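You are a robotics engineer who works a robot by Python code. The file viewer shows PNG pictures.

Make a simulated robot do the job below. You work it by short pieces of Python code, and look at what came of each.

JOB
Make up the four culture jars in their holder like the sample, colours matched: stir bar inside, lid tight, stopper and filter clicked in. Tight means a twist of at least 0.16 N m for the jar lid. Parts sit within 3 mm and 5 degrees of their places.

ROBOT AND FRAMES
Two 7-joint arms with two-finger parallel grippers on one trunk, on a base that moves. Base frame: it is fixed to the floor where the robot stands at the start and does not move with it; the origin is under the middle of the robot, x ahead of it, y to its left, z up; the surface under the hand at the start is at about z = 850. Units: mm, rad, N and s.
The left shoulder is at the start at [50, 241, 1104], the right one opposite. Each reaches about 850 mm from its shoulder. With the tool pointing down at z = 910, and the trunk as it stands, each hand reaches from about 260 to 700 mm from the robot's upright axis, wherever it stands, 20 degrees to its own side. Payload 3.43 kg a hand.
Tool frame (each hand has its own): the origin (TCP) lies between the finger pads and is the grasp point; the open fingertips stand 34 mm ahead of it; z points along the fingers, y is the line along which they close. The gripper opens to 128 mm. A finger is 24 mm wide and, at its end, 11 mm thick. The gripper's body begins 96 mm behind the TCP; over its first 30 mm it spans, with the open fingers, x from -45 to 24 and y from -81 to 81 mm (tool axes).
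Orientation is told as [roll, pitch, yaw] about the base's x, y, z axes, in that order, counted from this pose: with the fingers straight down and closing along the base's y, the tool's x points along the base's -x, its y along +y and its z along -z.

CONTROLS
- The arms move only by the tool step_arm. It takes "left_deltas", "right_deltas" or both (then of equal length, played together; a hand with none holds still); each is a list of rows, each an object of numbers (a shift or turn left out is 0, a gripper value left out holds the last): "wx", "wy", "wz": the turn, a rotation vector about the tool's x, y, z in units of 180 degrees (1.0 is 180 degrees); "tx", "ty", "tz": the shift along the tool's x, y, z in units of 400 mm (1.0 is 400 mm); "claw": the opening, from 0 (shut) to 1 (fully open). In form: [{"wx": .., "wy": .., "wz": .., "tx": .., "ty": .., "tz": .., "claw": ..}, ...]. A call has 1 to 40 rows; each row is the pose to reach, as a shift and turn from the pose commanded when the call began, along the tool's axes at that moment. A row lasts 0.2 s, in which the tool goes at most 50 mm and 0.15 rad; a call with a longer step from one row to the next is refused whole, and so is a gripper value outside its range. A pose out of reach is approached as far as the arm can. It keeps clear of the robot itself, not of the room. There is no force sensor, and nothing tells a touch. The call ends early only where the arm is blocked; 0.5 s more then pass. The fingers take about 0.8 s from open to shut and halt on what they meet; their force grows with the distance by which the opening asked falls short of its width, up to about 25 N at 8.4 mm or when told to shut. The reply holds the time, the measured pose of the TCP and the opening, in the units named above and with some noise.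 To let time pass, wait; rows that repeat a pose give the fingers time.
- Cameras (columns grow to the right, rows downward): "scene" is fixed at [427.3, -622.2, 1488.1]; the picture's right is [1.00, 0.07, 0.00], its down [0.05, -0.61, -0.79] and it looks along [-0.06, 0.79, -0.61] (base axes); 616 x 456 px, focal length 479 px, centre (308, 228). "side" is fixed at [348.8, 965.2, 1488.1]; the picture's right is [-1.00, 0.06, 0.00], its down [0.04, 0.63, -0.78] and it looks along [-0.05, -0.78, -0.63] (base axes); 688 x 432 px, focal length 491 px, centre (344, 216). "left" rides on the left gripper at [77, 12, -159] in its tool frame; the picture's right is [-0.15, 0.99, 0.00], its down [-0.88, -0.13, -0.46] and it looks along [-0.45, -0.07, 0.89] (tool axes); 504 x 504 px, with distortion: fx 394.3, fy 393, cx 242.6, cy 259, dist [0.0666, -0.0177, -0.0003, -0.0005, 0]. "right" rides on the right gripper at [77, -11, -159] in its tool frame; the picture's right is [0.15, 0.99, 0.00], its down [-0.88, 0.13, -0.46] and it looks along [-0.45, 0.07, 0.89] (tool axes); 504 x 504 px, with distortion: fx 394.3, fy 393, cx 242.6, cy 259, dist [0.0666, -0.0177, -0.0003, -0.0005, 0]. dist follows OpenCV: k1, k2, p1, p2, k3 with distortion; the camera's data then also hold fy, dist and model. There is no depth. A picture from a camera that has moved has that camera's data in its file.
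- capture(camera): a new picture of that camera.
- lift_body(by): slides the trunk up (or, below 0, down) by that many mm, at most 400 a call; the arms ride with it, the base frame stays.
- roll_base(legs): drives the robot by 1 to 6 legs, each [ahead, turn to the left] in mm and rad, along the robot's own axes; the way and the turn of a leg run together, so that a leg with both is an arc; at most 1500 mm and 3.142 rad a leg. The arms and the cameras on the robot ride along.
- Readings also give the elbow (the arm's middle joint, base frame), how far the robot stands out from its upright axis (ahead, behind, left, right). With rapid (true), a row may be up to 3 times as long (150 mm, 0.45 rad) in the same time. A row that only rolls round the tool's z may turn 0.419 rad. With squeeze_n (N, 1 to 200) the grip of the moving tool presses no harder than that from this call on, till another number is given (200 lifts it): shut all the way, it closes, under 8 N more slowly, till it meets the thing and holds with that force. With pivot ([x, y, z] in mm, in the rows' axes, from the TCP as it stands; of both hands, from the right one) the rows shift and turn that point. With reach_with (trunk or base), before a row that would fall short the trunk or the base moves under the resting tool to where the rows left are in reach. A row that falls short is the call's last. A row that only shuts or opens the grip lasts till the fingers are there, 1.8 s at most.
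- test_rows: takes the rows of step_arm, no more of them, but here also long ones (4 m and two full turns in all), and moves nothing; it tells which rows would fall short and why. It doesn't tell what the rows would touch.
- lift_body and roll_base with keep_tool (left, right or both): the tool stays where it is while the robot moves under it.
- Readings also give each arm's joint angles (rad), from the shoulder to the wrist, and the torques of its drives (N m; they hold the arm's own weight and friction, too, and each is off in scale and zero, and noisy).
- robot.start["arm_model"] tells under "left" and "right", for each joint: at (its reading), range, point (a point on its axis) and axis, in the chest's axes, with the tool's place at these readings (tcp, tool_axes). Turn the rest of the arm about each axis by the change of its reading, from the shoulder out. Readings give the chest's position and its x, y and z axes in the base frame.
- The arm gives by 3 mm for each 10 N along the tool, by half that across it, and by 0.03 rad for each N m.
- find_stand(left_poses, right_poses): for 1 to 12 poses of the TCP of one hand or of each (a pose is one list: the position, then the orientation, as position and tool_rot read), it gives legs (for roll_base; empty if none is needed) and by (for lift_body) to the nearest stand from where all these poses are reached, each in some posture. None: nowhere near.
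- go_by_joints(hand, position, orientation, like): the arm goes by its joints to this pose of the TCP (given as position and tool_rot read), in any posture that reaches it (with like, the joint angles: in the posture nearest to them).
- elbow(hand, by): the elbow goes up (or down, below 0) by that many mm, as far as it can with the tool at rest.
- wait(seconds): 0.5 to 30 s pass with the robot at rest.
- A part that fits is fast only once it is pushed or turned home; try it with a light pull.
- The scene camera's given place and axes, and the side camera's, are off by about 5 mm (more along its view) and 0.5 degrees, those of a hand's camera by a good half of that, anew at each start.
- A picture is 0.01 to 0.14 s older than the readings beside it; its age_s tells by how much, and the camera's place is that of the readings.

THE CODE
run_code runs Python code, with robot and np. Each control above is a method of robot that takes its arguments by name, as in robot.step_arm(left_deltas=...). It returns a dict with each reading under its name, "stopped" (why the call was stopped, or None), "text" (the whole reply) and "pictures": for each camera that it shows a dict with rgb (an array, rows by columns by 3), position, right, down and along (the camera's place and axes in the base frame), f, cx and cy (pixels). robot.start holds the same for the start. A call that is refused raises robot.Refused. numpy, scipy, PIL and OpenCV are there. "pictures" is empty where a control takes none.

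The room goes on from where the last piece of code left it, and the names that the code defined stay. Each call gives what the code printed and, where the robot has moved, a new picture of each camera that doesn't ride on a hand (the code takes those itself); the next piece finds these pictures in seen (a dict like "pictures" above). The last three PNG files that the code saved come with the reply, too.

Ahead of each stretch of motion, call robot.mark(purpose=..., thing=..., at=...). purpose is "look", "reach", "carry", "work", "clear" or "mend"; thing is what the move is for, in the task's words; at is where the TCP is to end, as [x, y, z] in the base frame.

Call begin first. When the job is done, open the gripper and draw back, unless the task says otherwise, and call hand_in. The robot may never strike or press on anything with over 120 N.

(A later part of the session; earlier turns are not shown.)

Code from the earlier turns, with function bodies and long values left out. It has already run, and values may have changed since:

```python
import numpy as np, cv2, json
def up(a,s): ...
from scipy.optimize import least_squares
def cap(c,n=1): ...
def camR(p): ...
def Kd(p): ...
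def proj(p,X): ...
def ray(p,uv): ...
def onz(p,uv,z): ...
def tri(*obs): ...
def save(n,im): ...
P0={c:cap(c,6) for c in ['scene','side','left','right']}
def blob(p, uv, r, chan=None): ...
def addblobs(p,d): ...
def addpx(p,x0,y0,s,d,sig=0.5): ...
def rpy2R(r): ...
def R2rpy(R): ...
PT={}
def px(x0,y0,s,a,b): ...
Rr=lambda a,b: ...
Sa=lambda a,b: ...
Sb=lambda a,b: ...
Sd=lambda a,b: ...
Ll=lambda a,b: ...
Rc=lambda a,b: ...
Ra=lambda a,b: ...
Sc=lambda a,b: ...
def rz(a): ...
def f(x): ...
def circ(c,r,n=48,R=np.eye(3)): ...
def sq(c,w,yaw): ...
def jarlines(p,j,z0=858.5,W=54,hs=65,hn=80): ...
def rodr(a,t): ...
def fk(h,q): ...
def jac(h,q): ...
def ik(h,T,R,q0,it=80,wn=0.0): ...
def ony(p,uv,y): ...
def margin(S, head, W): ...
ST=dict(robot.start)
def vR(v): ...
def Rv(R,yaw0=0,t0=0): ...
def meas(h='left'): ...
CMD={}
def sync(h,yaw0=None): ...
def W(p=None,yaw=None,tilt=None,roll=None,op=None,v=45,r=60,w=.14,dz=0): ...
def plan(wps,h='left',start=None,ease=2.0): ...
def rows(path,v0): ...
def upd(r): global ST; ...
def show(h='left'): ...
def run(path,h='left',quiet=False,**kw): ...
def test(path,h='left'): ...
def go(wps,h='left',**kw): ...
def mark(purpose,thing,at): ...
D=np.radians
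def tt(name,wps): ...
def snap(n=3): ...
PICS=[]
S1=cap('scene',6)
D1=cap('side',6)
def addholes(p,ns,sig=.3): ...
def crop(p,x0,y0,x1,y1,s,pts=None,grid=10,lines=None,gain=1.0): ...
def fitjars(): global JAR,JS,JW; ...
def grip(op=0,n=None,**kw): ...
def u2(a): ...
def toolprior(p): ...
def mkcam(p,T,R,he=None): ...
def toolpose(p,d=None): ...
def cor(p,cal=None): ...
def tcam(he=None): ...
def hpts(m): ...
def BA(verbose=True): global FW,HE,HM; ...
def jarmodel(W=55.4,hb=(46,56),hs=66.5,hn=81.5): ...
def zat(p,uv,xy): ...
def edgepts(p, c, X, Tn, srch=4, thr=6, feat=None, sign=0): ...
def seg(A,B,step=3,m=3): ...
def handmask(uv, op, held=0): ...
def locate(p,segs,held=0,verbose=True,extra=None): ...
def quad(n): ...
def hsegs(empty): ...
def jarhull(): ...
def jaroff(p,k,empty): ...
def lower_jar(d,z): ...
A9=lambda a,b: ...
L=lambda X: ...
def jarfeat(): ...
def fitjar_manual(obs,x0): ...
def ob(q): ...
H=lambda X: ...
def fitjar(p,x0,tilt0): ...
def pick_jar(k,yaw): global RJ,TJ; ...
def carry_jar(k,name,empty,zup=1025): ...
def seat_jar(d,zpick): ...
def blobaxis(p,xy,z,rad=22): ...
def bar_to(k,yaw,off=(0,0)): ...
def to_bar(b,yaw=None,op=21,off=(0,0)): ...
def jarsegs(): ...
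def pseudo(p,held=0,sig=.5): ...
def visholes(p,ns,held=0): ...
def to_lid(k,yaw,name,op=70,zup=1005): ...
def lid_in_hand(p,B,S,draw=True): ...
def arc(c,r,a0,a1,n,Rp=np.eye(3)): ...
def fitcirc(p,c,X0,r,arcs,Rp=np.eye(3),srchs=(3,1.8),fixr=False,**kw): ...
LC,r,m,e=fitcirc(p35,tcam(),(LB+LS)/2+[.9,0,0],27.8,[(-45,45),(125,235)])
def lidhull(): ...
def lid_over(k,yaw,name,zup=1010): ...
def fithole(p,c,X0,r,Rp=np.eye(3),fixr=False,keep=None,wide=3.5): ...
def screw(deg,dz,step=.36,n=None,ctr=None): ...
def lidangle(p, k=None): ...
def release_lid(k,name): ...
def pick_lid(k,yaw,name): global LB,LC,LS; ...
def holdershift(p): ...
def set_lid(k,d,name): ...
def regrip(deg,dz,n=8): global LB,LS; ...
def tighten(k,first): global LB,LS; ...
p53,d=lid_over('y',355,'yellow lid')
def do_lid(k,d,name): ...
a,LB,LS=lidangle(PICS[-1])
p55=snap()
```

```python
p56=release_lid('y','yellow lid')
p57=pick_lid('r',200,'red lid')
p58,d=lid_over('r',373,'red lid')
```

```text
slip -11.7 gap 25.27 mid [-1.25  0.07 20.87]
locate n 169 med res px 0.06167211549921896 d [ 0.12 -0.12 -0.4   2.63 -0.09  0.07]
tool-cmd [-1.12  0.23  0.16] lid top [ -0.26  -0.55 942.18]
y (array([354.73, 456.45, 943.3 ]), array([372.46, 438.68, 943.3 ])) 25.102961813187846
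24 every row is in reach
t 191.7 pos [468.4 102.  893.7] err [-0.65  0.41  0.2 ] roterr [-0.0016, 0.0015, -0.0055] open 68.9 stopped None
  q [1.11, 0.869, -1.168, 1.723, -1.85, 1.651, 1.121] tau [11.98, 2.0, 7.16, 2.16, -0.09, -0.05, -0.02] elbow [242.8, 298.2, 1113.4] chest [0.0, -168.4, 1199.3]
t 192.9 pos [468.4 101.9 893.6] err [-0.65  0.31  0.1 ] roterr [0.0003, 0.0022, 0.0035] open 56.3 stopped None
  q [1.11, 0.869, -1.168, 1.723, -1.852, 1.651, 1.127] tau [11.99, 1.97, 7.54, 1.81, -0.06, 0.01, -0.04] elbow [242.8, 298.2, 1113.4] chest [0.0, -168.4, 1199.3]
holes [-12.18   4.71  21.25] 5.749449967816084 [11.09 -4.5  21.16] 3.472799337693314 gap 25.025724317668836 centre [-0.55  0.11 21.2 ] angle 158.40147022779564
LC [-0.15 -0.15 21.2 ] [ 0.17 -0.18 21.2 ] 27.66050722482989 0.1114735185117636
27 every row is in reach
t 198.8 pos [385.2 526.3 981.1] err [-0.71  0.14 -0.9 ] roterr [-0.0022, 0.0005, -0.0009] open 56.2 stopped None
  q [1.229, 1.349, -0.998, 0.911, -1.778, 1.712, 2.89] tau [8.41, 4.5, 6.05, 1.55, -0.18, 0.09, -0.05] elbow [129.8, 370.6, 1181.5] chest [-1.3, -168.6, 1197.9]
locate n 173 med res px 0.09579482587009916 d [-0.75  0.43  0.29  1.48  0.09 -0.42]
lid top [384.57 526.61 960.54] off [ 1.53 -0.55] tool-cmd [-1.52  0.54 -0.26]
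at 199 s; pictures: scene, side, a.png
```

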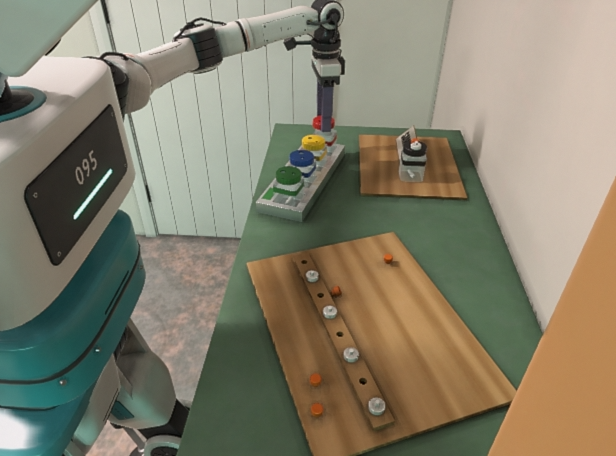

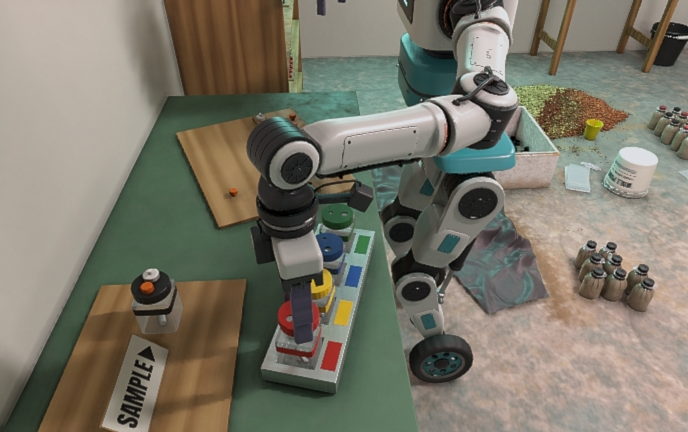

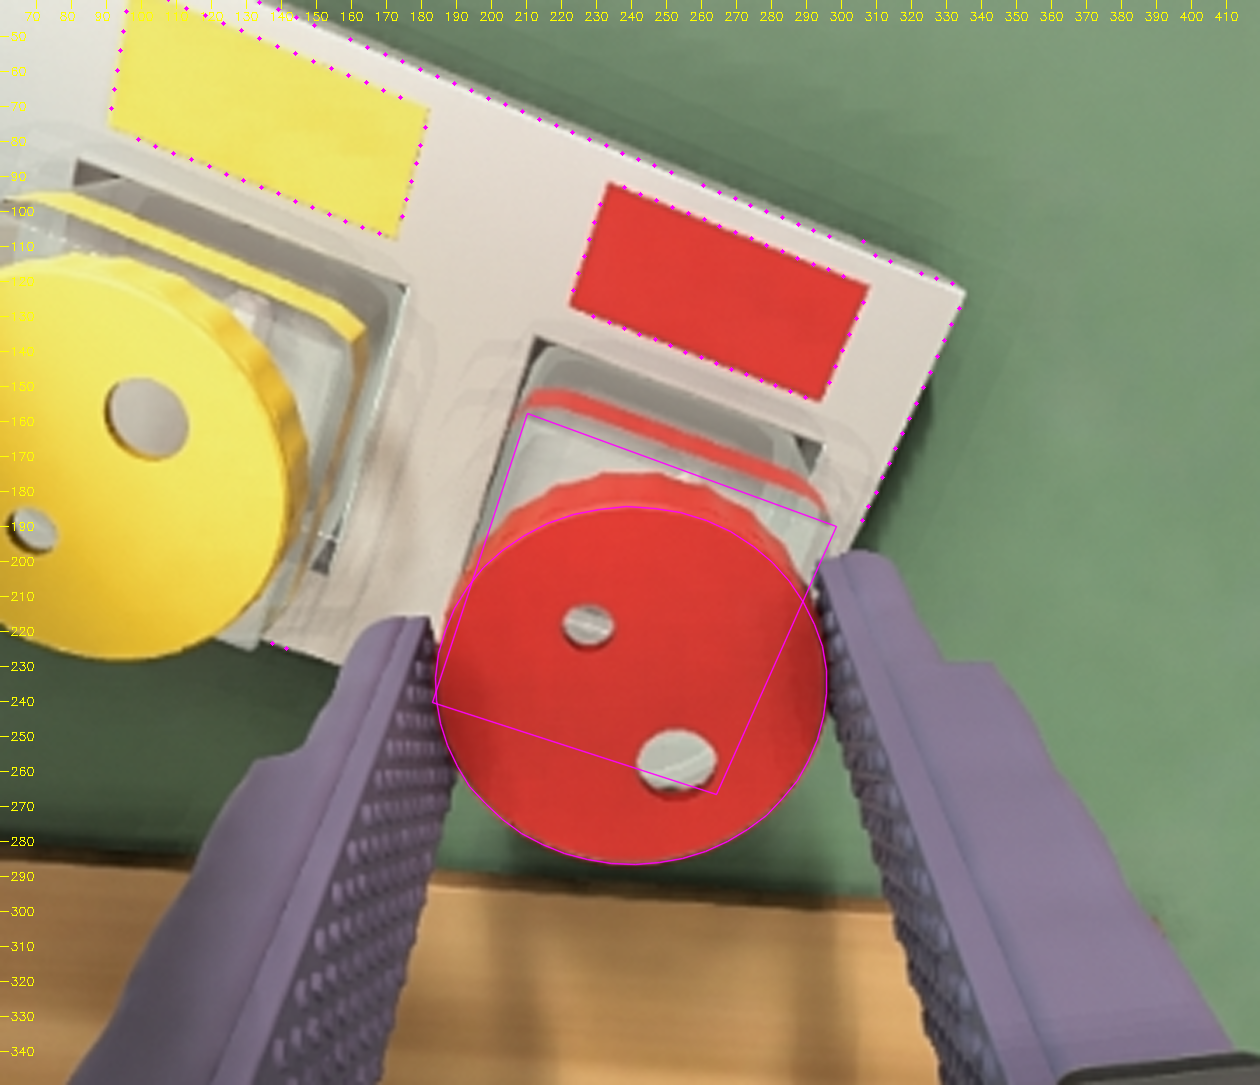

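```python
def tighten(k,first):
    global LB,LS
    p=snap(); a,LB,LS=lidangle(p,k)
    screw(first,-1.0-first/90,step=.3); tot=first
    for i in range(5):
        p=snap(); a,_,_=lidangle(p,k); tau=ST['left_joint torques'][6]
        print('--- turned',tot,'tau',tau,'slip',a)
        if (tau<-.3 and a<-1.2) or a<-12 or ST['left_joint angles'][6]<-2.75: break
        s=9 if (tau<-.2 or a<-.7) else 22
        screw(s,-s/120,step=.1); tot+=s
    return p
def do_lid(k,d,name):
    global LB,LS
    p,X=set_lid(k,d,name); a,LB,LS=lidangle(p)
    if not(abs(X[2]-949.5)<1.5 and np.linalg.norm(X[:2]-PT['P'+k][:2])<1.7): print('check seat'); return
    mark('work',name,[*CMD['left'][:2],963])
    screw(332,-3.6,n=8)
    p=snap(); a,LB,LS=lidangle(p,k); T,R=toolpose(p); X2=T+R@LC
    if abs(a)>3 or X[2]-X2[2]<2.5: print('check thread'); return
    regrip(270,float(np.clip(T[2]-CMD['left'][2],0,2.5)),n=9)
    return tighten(k,209)
p59=do_lid('r',np.array([1.0,-.4]),'red lid')
```

```text
t 200.0 pos [386.8 525.8 971.3] err [-0.11  0.04  2.4 ] roterr [0.0007, -0.0029, -0.0009] open 56.2 stopped None
  q [1.199, 1.346, -1.004, 0.908, -1.763, 1.681, 2.89] tau [7.03, 4.16, 4.82, 1.1, -0.08, 0.16, -0.04] elbow [128.7, 371.1, 1177.7] chest [-1.4, -169.1, 1198.0]
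slip -0.1 gap 25.02 mid [-0.46  0.11 21.2 ]
locate n 167 med res px 0.08769217880912626 d [-0.81  0.62 -0.37  1.44 -0.25 -0.88]
tool-cmd [-1.3   0.42  2.32] lid top [ -0.23   0.09 950.02]
slip -0.1 gap 25.02 mid [-0.46  0.11 21.2 ]
t 204.0 pos [386.4 525.9 968.7] err [-0.49  0.23  3.4 ] roterr [0.0005, -0.0036, -0.0006] open 56.2 stopped None
  q [1.218, 1.351, -1.054, 0.909, -1.737, 1.658, -2.899] tau [5.99, 4.91, 4.67, 1.71, 0.09, 0.09, -0.11] elbow [132.0, 374.1, 1178.1] chest [-0.8, -168.1, 1200.1]
slip 0.1 gap 24.96 mid [-0.44  0.15 21.2 ]
locate n 140 med res px 0.07062836615681169 d [-0.13  0.21 -0.16  0.62  0.35  2.8 ]
tool-cmd [-0.82  0.02  2.23] lid top [  0.22  -0.32 946.33]
t 207.9 pos [386.5 526.5 968.6] err [-0.59  0.63  1.07] roterr [-0.0001, -0.0014, 0.0032] open 66.2 stopped None
  q [1.229, 1.351, -1.061, 0.908, -1.737, 1.66, 1.813] tau [7.59, 4.21, 5.79, 1.62, -0.06, 0.09, -0.03] elbow [132.0, 374.1, 1178.1] chest [-0.9, -168.1, 1199.3]
slip -0.5 gap 25.03 mid [-0.27  0.43 21.2 ]
locate n 236 med res px 0.07560560284252163 d [ 0.31  0.93 -0.47  2.38 -0.55 -0.5 ]
tool-cmd [-0.54  1.19  0.2 ] lid top [  0.5    0.83 946.53]
t 212.7 pos [386.8 524.9 963.3] err [-0.2  -0.59 -0.9 ] roterr [-0.0005, 0.0071, 0.0078] open 55.0 stopped None
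  q [1.225, 1.34, -1.058, 0.894, -1.744, 1.667, -1.833] tau [8.28, 2.99, 5.46, 2.32, 0.16, -0.52, -0.42] elbow [129.5, 371.6, 1176.6] chest [-1.2, -168.4, 1199.3]
Traceback (most recent call last):
  File "code67", line 22, in do_lid
    return tighten(k,209)
  File "code67", line 7, in tighten
    p=snap(); a,_,_=lidangle(p,k); tau=ST['left_joint torques'][6]
                    ~~~~~~~~^^^^^
  File "code52", line 37, in lidangle
    hb=fithole(p,tc,LC+Rz@(LB-LC),5.7); hs=fithole(p,tc,LC+Rz@(LS-LC),3.5); u=hb[0]-hs[0]; u0=LB-LS
  File "code52", line 16, in fithole
    Q=np.array(Q); q=((Q-X)@Rp)[:,:2]
                       ~^~
ValueError: operands could not be broadcast together with shapes (0,) (3,)
at 213 s; pictures: scene, side, a.png
```

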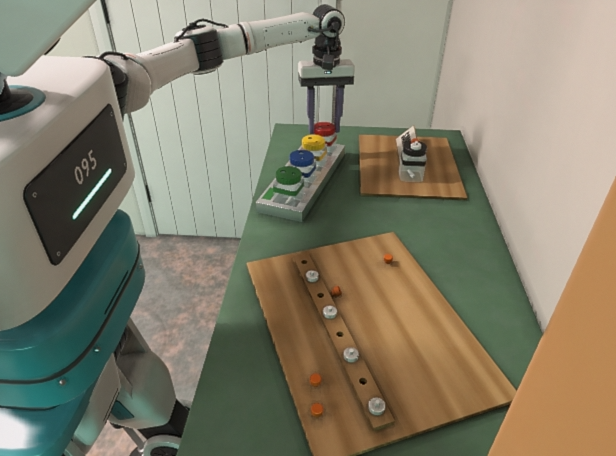

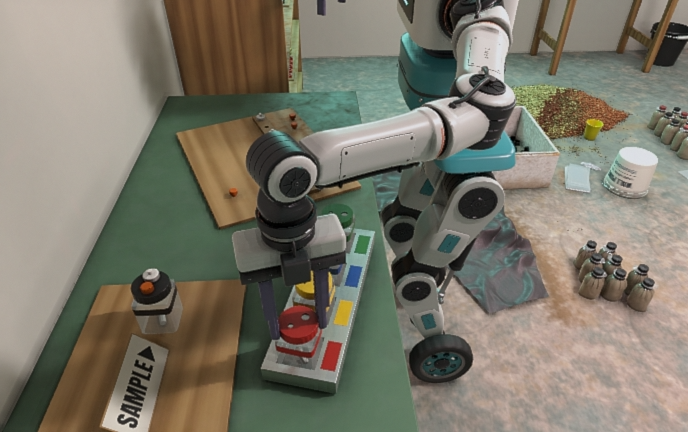

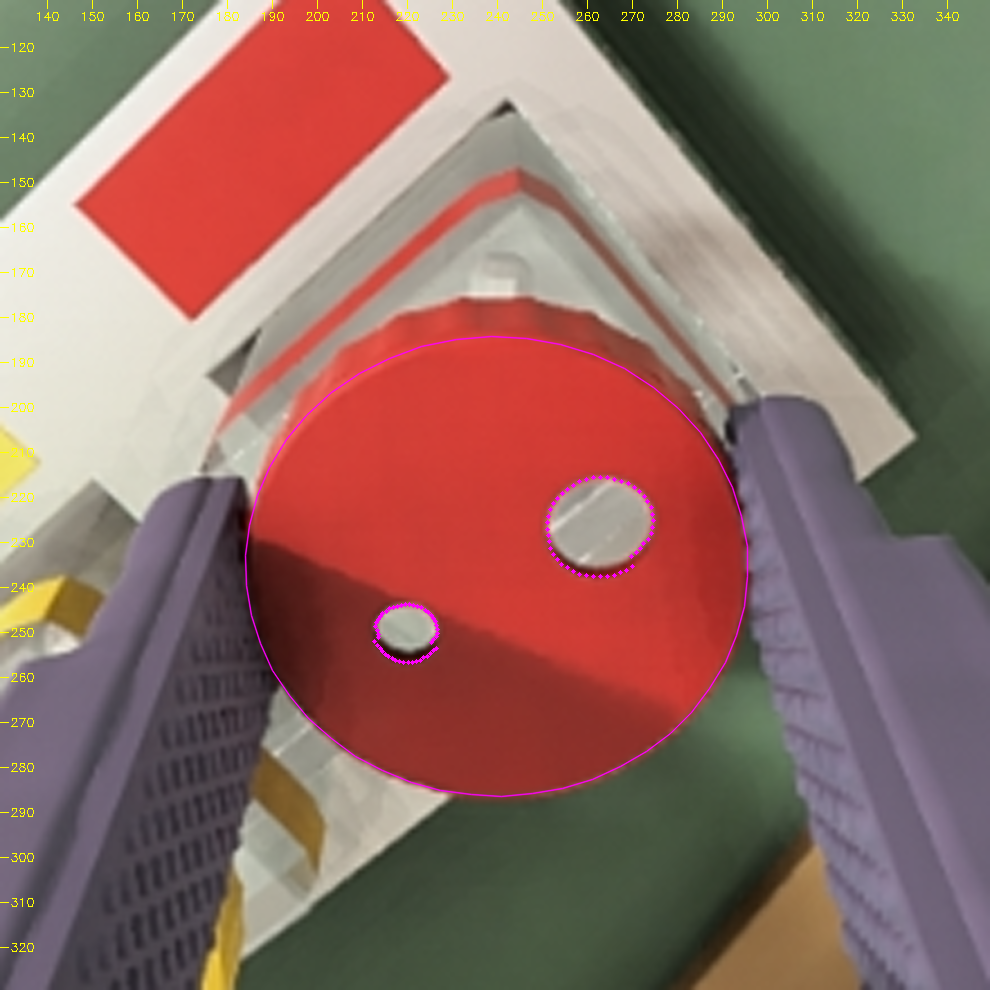

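```python
p59=PICS[-1]
save('a.png',crop(p59,130,110,350,330,4.5,lines=[proj(tcam(),circ(LC,27.8)),proj(tcam(),circ(LB,5.7)),proj(tcam(),circ(LS,3.5))]))
s4=np.array([435.8,11.2,865.]); ims=[]
for p in PICS:
    c=cor(p)
    if (s4-c['position'])@c['along']<50: continue
    e=proj(c,s4+np.array([[a,b,z] for a in(-12,12) for b in(-12,12) for z in(-8,8)]))
    if e.min()>0 and e.max()<503 and not handmask(e,p['open']).all():
        u=proj(c,s4)[0]; print([i for i,q in enumerate(PICS) if q is p],u,np.linalg.norm(s4-c['position']),c['position']-s4); ims.append(p)
```

```text
[0] [140.86  96.22] 532.0080084318811 [-25.26 126.08 516.23]
[8] [ 86.75 266.96] 268.2670969119702 [ -73.47 -132.89  221.16]
[9] [ 86.26 266.91] 268.6215458179184 [ -74.06 -133.06  221.28]
[56] [211.42 311.76] 228.75592592643406 [130.85   9.39 187.4 ]
[57] [211.15 311.62] 228.71513581896926 [130.79   9.23 187.4 ]
at 213 s; pictures: a.png
```

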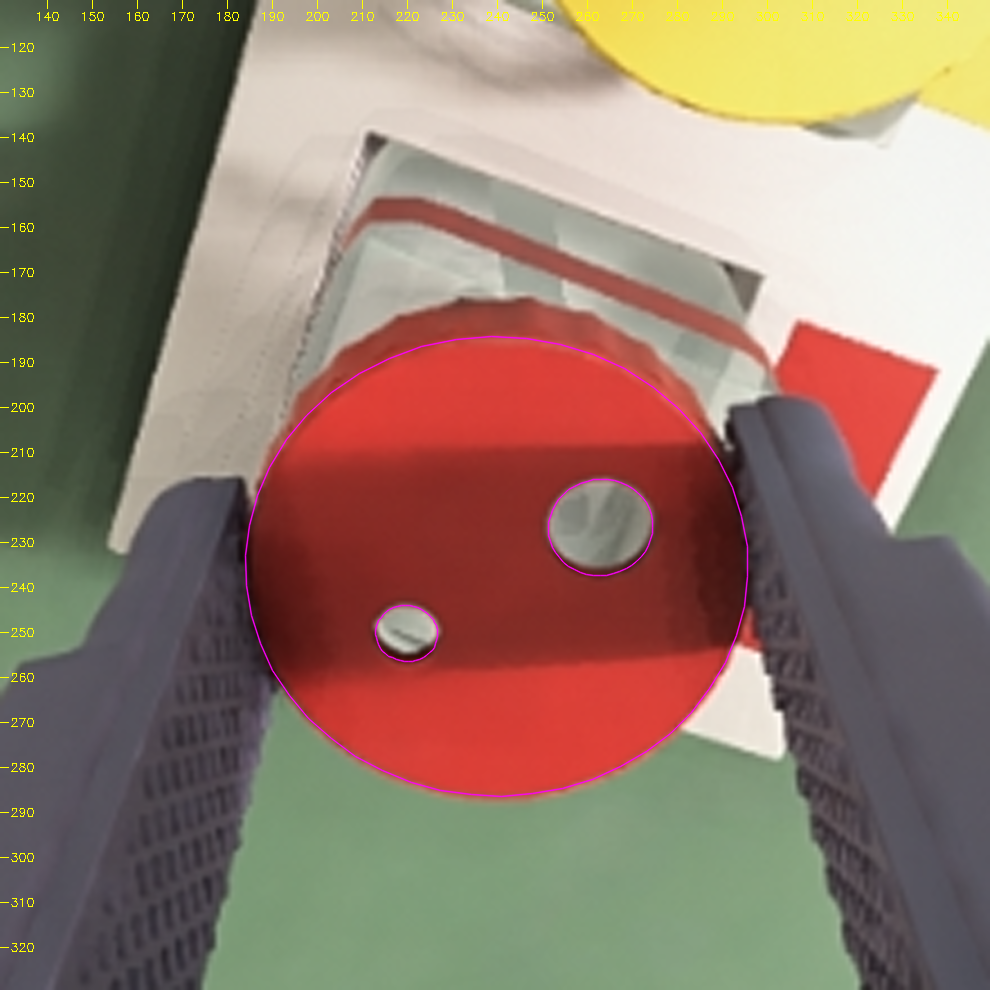

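```python
def around(p,X,h=30,s=10,**kw):
    u=proj(cor(p),X)[0]; x0=int(np.clip(u[0]-h,0,p['rgb'].shape[1]-2*h)); y0=int(np.clip(u[1]-h,0,p['rgb'].shape[0]-2*h)); return crop(p,x0,y0,x0+2*h,y0+2*h,s,**kw)
save('a.png',np.vstack([np.hstack([around(p,s4,gain=1.3) for p in (PICS[56],PICS[8],PICS[0])]),np.hstack([around(p,s4,gain=1.3) for p in (P0['right'],S1,D1)])]))
FIL=[np.array(x) for x in [(388.6,41,876),(425,-45.5,876),(461.2,-133,876),(497.6,-219.3,876)]]
STO=[np.array(x) for x in [(414,-229,868),(409,-179.5,868),(533.5,107,868)]]
def views(X,r=13):
    out=[]
    for i,p in enumerate(PICS):
        c=cor(p)
        if (X-c['position'])@c['along']<50: continue
        e=proj(c,X+np.array([[a,b,z] for a in(-r,r) for b in(-r,r) for z in(-8,8)]))
        if e.min()>0 and e.max()<503 and handmask(e,p['open']).sum()<3: out.append((i,np.round(c['position']-X).tolist()))
    return out
for X in FIL+STO: print(X,views(X))
```

```text
[388.6  41.  876. ] [(0, [22.0, 96.0, 505.0]), (34, [-54.0, 92.0, 176.0]), (35, [-54.0, 93.0, 176.0])]
[425.  -45.5 876. ] [(0, [-14.0, 183.0, 505.0]), (8, [-63.0, -76.0, 210.0]), (9, [-63.0, -76.0, 210.0]), (18, [-39.0, -161.0, 211.0])]
[ 461.2 -133.   876. ] [(0, [-51.0, 270.0, 505.0]), (18, [-75.0, -73.0, 211.0]), (19, [-75.0, -74.0, 212.0])]
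[ 497.6 -219.3  876. ] [(25, [-31.0, -66.0, 178.0])]
[ 414 -229  868] [(25, [52.0, -56.0, 186.0])]
[ 409.  -179.5  868. ] [(18, [-23.0, -27.0, 219.0]), (19, [-23.0, -27.0, 220.0])]
[533.5 107.  868. ] [(0, [-123.0, 30.0, 513.0]), (15, [-21.0, -183.0, 220.0]), (22, [33.0, -7.0, 184.0]), (65, [14.0, 10.0, 185.0]), (66, [14.0, 10.0, 185.0])]
at 213 s; pictures: a.png
```

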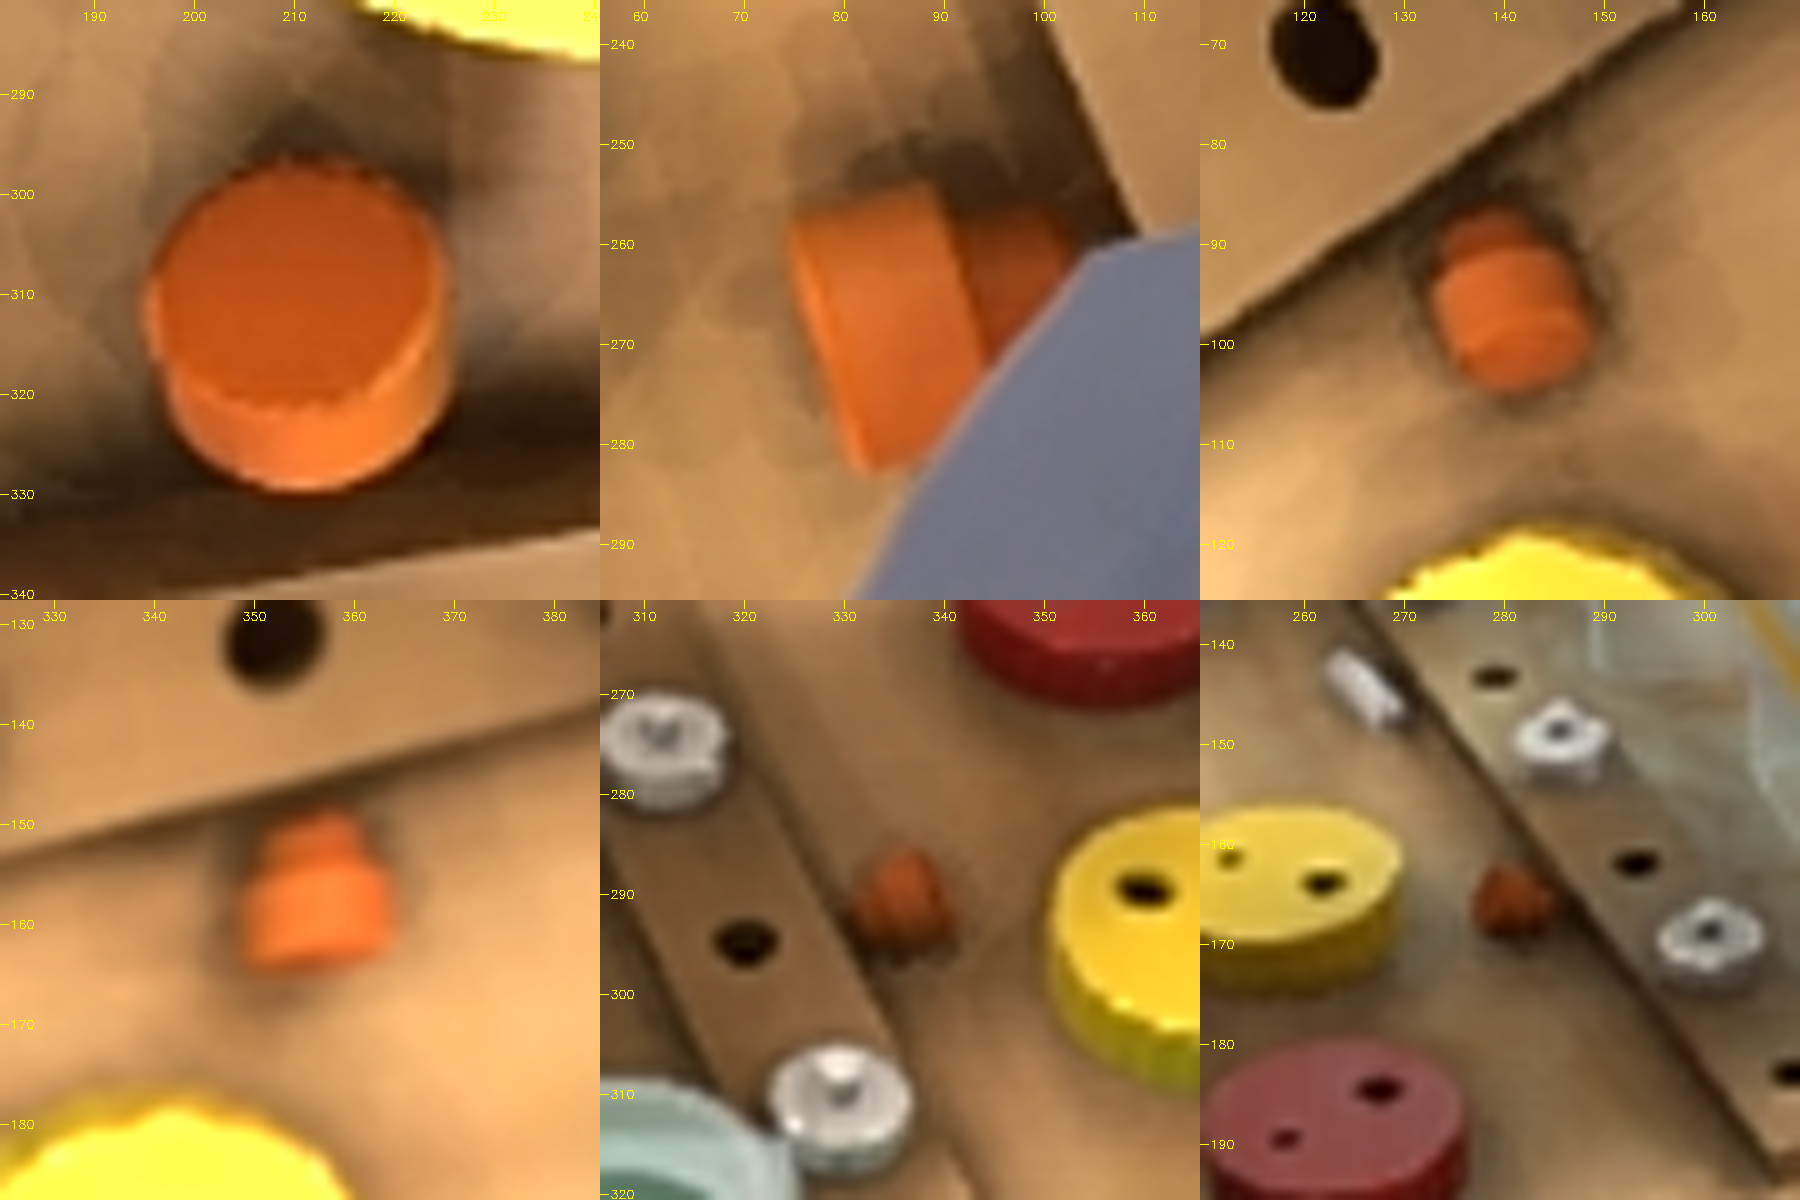

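```python
def orange(p):
    im=p['rgb'].astype(float); r,g,b=im[...,0],im[...,1],im[...,2]
    return (r-1.55*g)/(r+g+b+30)
def contour(p,c,X,rad=15,f=orange,lev=None,mask=True,S=6):
    u=proj(c,X)[0]; h=int(rad*c['f']/((X-c['position'])@c['along'])*1.25)+2; x0,y0=max(int(u[0])-h,0),max(int(u[1])-h,0)
    g=f(p)[y0:y0+2*h,x0:x0+2*h]; G=cv2.resize(g,None,fx=S,fy=S,interpolation=cv2.INTER_CUBIC)
    hi=np.percentile(g,96); lo=np.percentile(g,35); m=(G>((hi+lo)/2 if lev is None else lev)).astype(np.uint8)
    cs=max(cv2.findContours(m,cv2.RETR_EXTERNAL,cv2.CHAIN_APPROX_NONE)[0],key=cv2.contourArea)[::S,0].astype(float)
    uv=(cs+.5)/S-.5+[x0,y0]
    if mask and p['name']=='left': uv=uv[~handmask(uv,p['open'])]
    return uv
def frame(a):
    a=np.array(a,float)/np.linalg.norm(a); x=np.cross([0,1,0] if abs(a[1])<.9 else [1,0,0],a); x/=np.linalg.norm(x); return np.c_[x,np.cross(a,x),a]
def cyls(O,a,parts):
    Rp=frame(a); return [np.vstack([circ(O+Rp[:,2]*z,r,40,Rp) for z,r in part]) for part in parts]
def sdf(c,solids,uv):
    out=[]
    for P_ in solids:
        q=proj(c,P_); h=q[cv2.convexHull(q.astype(np.float32),returnPoints=False)[:,0]]
        e=np.roll(h,-1,0)-h; L=np.linalg.norm(e,axis=1); ok=L>1e-4; h,e,L=h[ok],e[ok],L[ok]; n=np.c_[e[:,1],-e[:,0]]/L[:,None]
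        if ((h.mean(0)-h)*n).sum()>0: n=-n
        out.append(((uv[:,None]-h[None])*n[None]).sum(2).max(1))
    return np.min(out,0)
def hulls(c,solids):
    o=[]
    for P_ in solids:
        q=proj(c,P_); i=cv2.convexHull(q.astype(np.float32),returnPoints=False)[:,0]; o.append(q[np.r_[i,i[0]]])
    return o
# stopper: origin under the head, axis towards the top
def sparts(g): return [[(0,g[0]),(g[1],g[0])],[(0,g[2]),(-g[3],g[2])]]
V4=[PICS[56],PICS[8],PICS[0],P0['right'],S1,D1]; CT=[contour(p,cor(p),s4) for p in V4]
def ax(az,el): return np.array([np.cos(az)*np.cos(el),np.sin(az)*np.cos(el),np.sin(el)])
def f(x):
    sol=cyls(x[:3],ax(x[3],x[4]),sparts(x[5:9]))
    return np.concatenate([sdf(cor(p),sol,uv+x[9+2*i:11+2*i])*(1 if i<2 else .7) for i,(p,uv) in enumerate(zip(V4,CT))]+[x[9:]/np.repeat([.35,.35,.15,.1,.1,.1],2)])
o=least_squares(f,np.r_[432,11,864,.25,.3,8.5,8,5.4,7,np.zeros(12)],loss='soft_l1',f_scale=.4); x=o.x; print(x[:3],np.degrees(x[3:5]),x[5:9],x[9:],np.median(abs(o.fun)))
S4=x[:9].copy(); sol=cyls(x[:3],ax(x[3],x[4]),sparts(x[5:9])); print([s_[:,2].min() for s_ in sol])
ims=[around(p,s4,gain=1.3,pts=uv,lines=[h-x[9+2*i:11+2*i] for h in hulls(cor(p),sol)]) for i,(p,uv) in enumerate(zip(V4,CT))]
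save('a.png',np.vstack([np.hstack(ims[:3]),np.hstack(ims[3:])]))
save('b.png',np.vstack([np.hstack([around(PICS[15],STO[2]),around(PICS[25],STO[0]),around(PICS[18],STO[1])]),np.hstack([around(PICS[18],FIL[1]),around(PICS[8],FIL[1]),around(PICS[34],FIL[0])])]))
```

```text
[431.79  10.52 863.36] [10.29 33.46] [8.44 9.74 6.47 5.7 ] [ 0.56 -0.1  -0.43  0.02 -0.01 -0.08  0.01 -0.01  0.   -0.02 -0.03  0.01] 0.32398404333892156
[np.float64(856.3307728432566), np.float64(854.8255289934392)]
at 213 s; pictures: a.png, b.png
```

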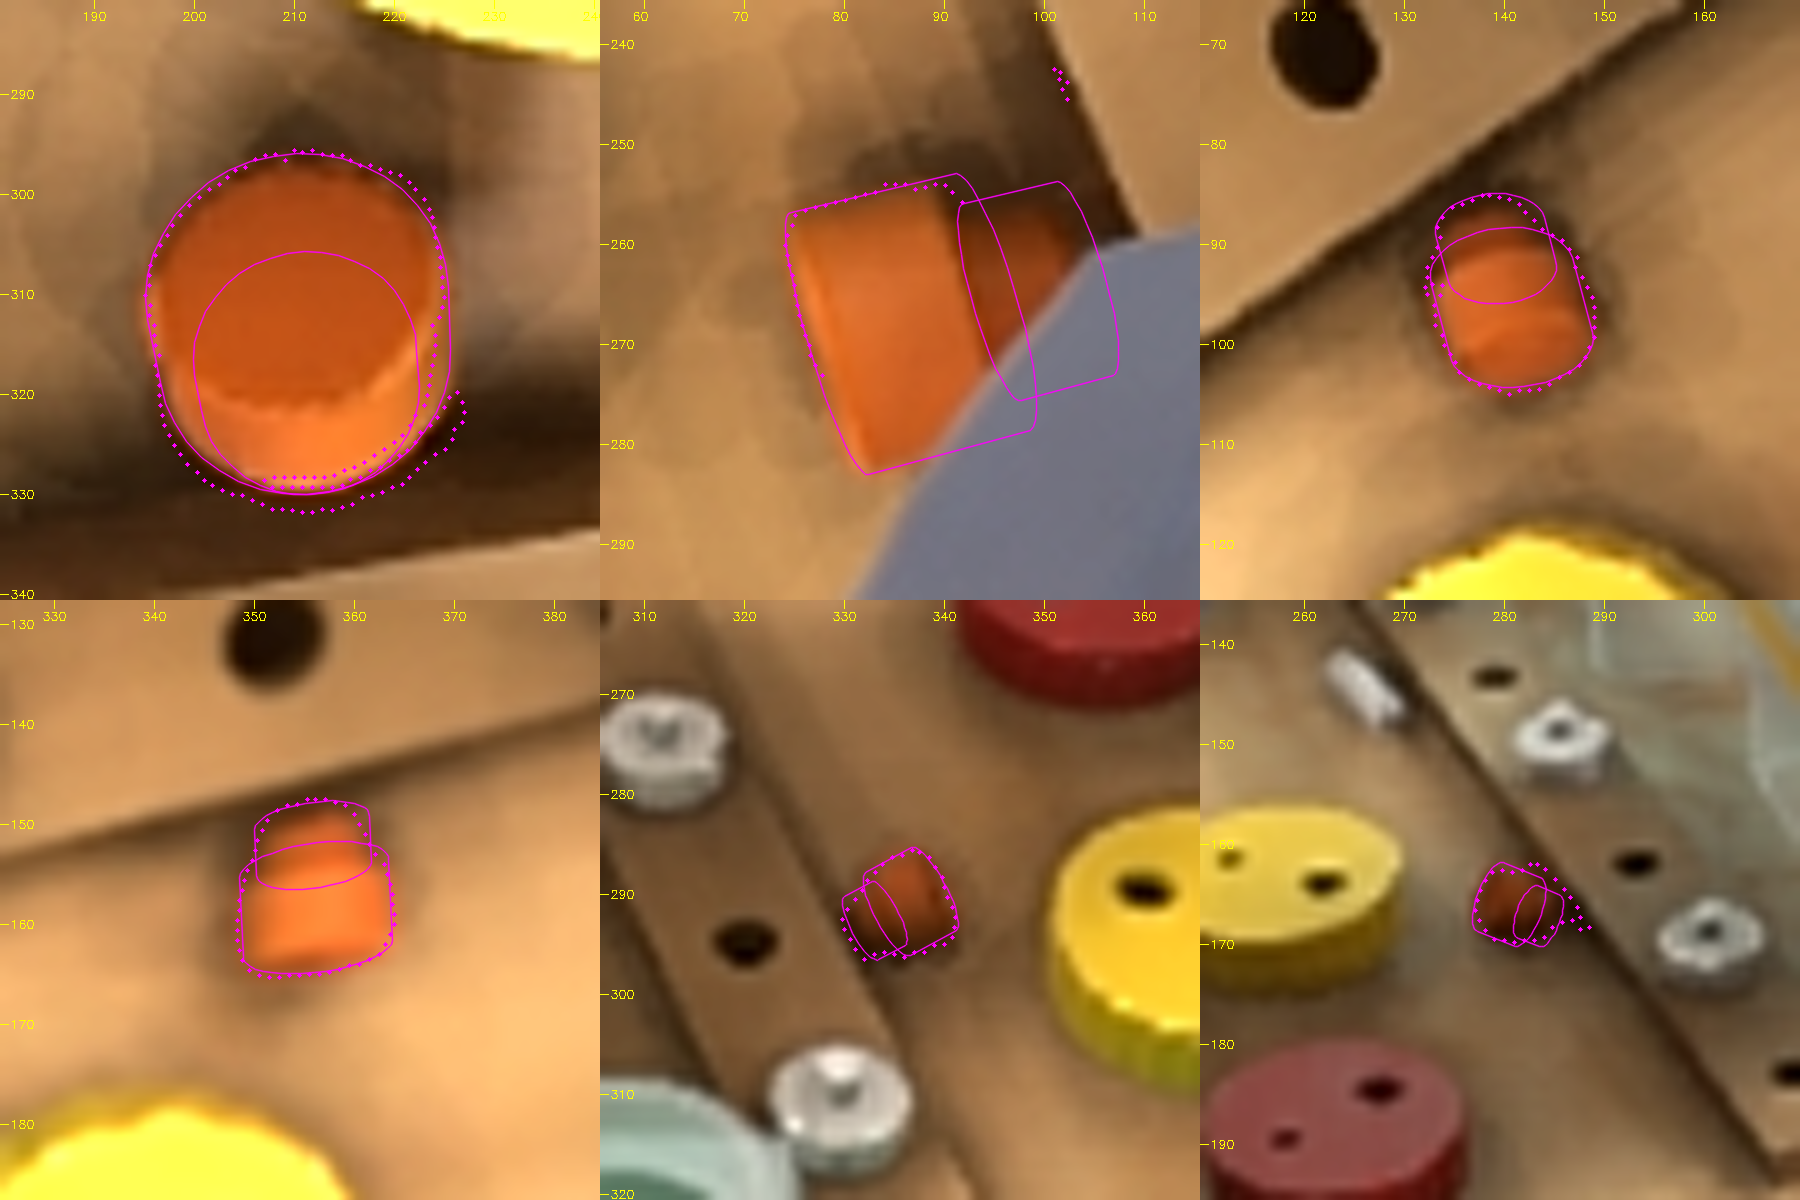

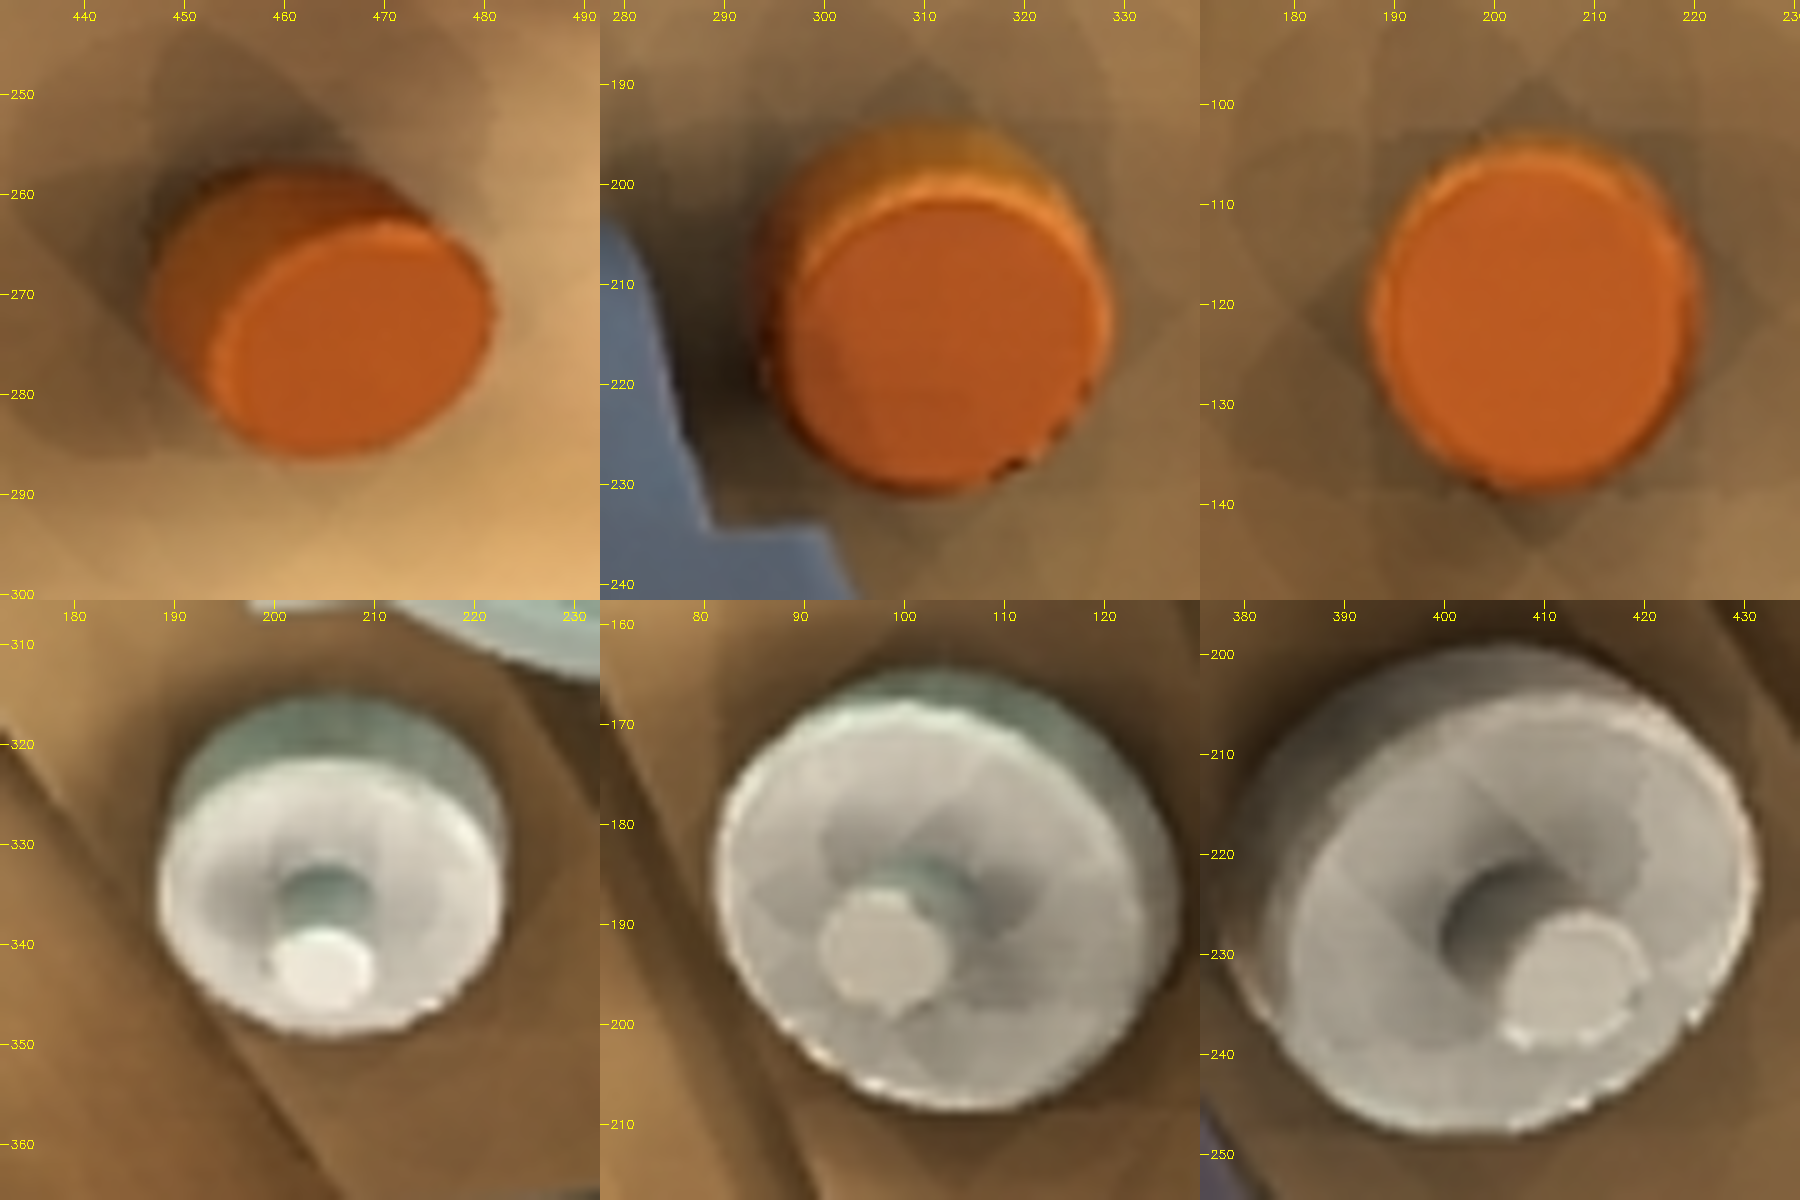

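```python
def sil(c,solid_circles,n=36):
    # silhouette samples of a convex solid made of circles [(centre,r,Rp)]: returns 3D points, tangents, index, angle
    X=[];Tn=[];I=[]
    a=np.linspace(0,2*np.pi,n,endpoint=False)
    for j,(o,r,Rp) in enumerate(solid_circles):
        X.append(o+r*np.c_[np.cos(a),np.sin(a),0*a]@Rp.T); Tn.append(np.c_[-np.sin(a),np.cos(a),0*a]@Rp.T); I+=list(range(j*n,j*n+n))
    X=np.vstack(X); Tn=np.vstack(Tn); h=np.sort(cv2.convexHull(proj(c,X).astype(np.float32),returnPoints=False)[:,0]); return X,Tn,h
def fitsolid(views,model,x0,prior,extra=None,srchs=(3,2,1.6),shift=None,keep=None):
    # model(x) -> circles of one convex solid; extra: indices of further samples (inner edges) per view
    x=np.r_[x0,np.zeros(2*len(views))]; k=len(x0)
    for s_ in srchs:
        E=[]
        for j,(p,c) in enumerate(views):
            X,Tn,h=sil(c,model(x[:k]))
            if extra is not None: h=np.union1d(h,extra(c,X)).astype(int)
            if keep is not None: h=h[keep(p,proj(c,X[h]))]
            i,n,m=edgepts(p,c,X[h],Tn[h],s_,thr=5); E.append((h[i],n,m))
        def f(y):
            X=sil(views[0][1],model(y[:k]))[0]
            return np.concatenate([((proj(c,X[h])-m+y[k+2*j:k+2*j+2])*n).sum(1)/.35 for j,((p,c),(h,n,m)) in enumerate(zip(views,E))]+[(y[:k]-x0)/prior,y[k:]/(shift or 1e-3)])
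        o=least_squares(f,x,loss='cauchy',f_scale=1.5); x=o.x
    return x[:k],x[k:].reshape(-1,2),[e[2] for e in E],np.median(abs(o.fun))*.35
def headm(O,a,r,h,ch=.8):
    Rp=frame(a); return [(O+Rp[:,2]*h,r-ch,Rp),(O+Rp[:,2]*(h-ch),r,Rp),(O+Rp[:,2]*ch,r,Rp),(O,r-ch,Rp)]
UP=np.array([0,0,1.]); nohand=lambda p,uv:~handmask(uv,p['open']) if p['name']=='left' else np.ones(len(uv),bool)
ims=[]
for X0,ids in [(STO[2],[15,22,65]),(STO[0],[25]),(STO[1],[18])]:
    vs=[(PICS[i],cor(PICS[i])) for i in ids]
    x,sh,ms,e=fitsolid(vs,lambda x:headm(x[:3],UP,x[3],x[4]),np.r_[X0[:2],863,8,8.5],np.array([3,3,1,1,2]),shift=.8,keep=nohand,srchs=(4,2.5,1.6)); print(x,sh,e)
    for (p,c),s_,m in zip(vs,sh,ms): ims.append(around(p,X0,pts=m,lines=[proj(c,circ(o,r,36,Rp))+s_ for o,r,Rp in headm(x[:3],UP,x[3],x[4])[1:3]]))
vs=[(PICS[i],cor(PICS[i])) for i in (56,8)]+[(P0['right'],cor(P0['right']))]
x,sh,ms,e=fitsolid(vs[:2],lambda x:headm(x[:3],ax(x[3],x[4]),x[5],x[6]),np.r_[432.5,10.6,864,D(10),D(28),8,8.5],np.array([3,3,3,.2,.2,.3,1]),shift=.8,keep=nohand,extra=lambda c,X:np.arange(36) if c['position'][0]>500 else []); print(x[:3],np.degrees(x[3:5]),x[5:],sh,e)
for (p,c),s_,m in zip(vs,sh,ms): ims.append(around(p,s4,pts=m,lines=[proj(c,circ(o,r,36,Rp))+s_ for o,r,Rp in headm(x[:3],ax(x[3],x[4]),x[5],x[6])[:3]]))
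save('a.png',np.vstack([np.hstack([ims[0],ims[1],ims[3]]),np.hstack(ims[4:7])]))
```

```text
[532.61 106.82 863.72   8.3    9.45] [[-0.35  1.26]
 [ 0.29 -0.32]
 [-0.3   0.66]] 0.13398689321858828
[ 411.15 -227.17  863.14    8.59    7.07] [[0.09 0.06]] 0.17285282978500185
[ 408.06 -179.14  862.99    7.91    8.65] [[ 0.01 -0.03]] 0.08434399568723451
[432.33  10.6  865.12] [14.13 24.72] [8.52 8.75] [[ 0.15 -0.04]
 [ 0.08  0.21]] 0.1732817882795634
at 213 s; pictures: a.png
```

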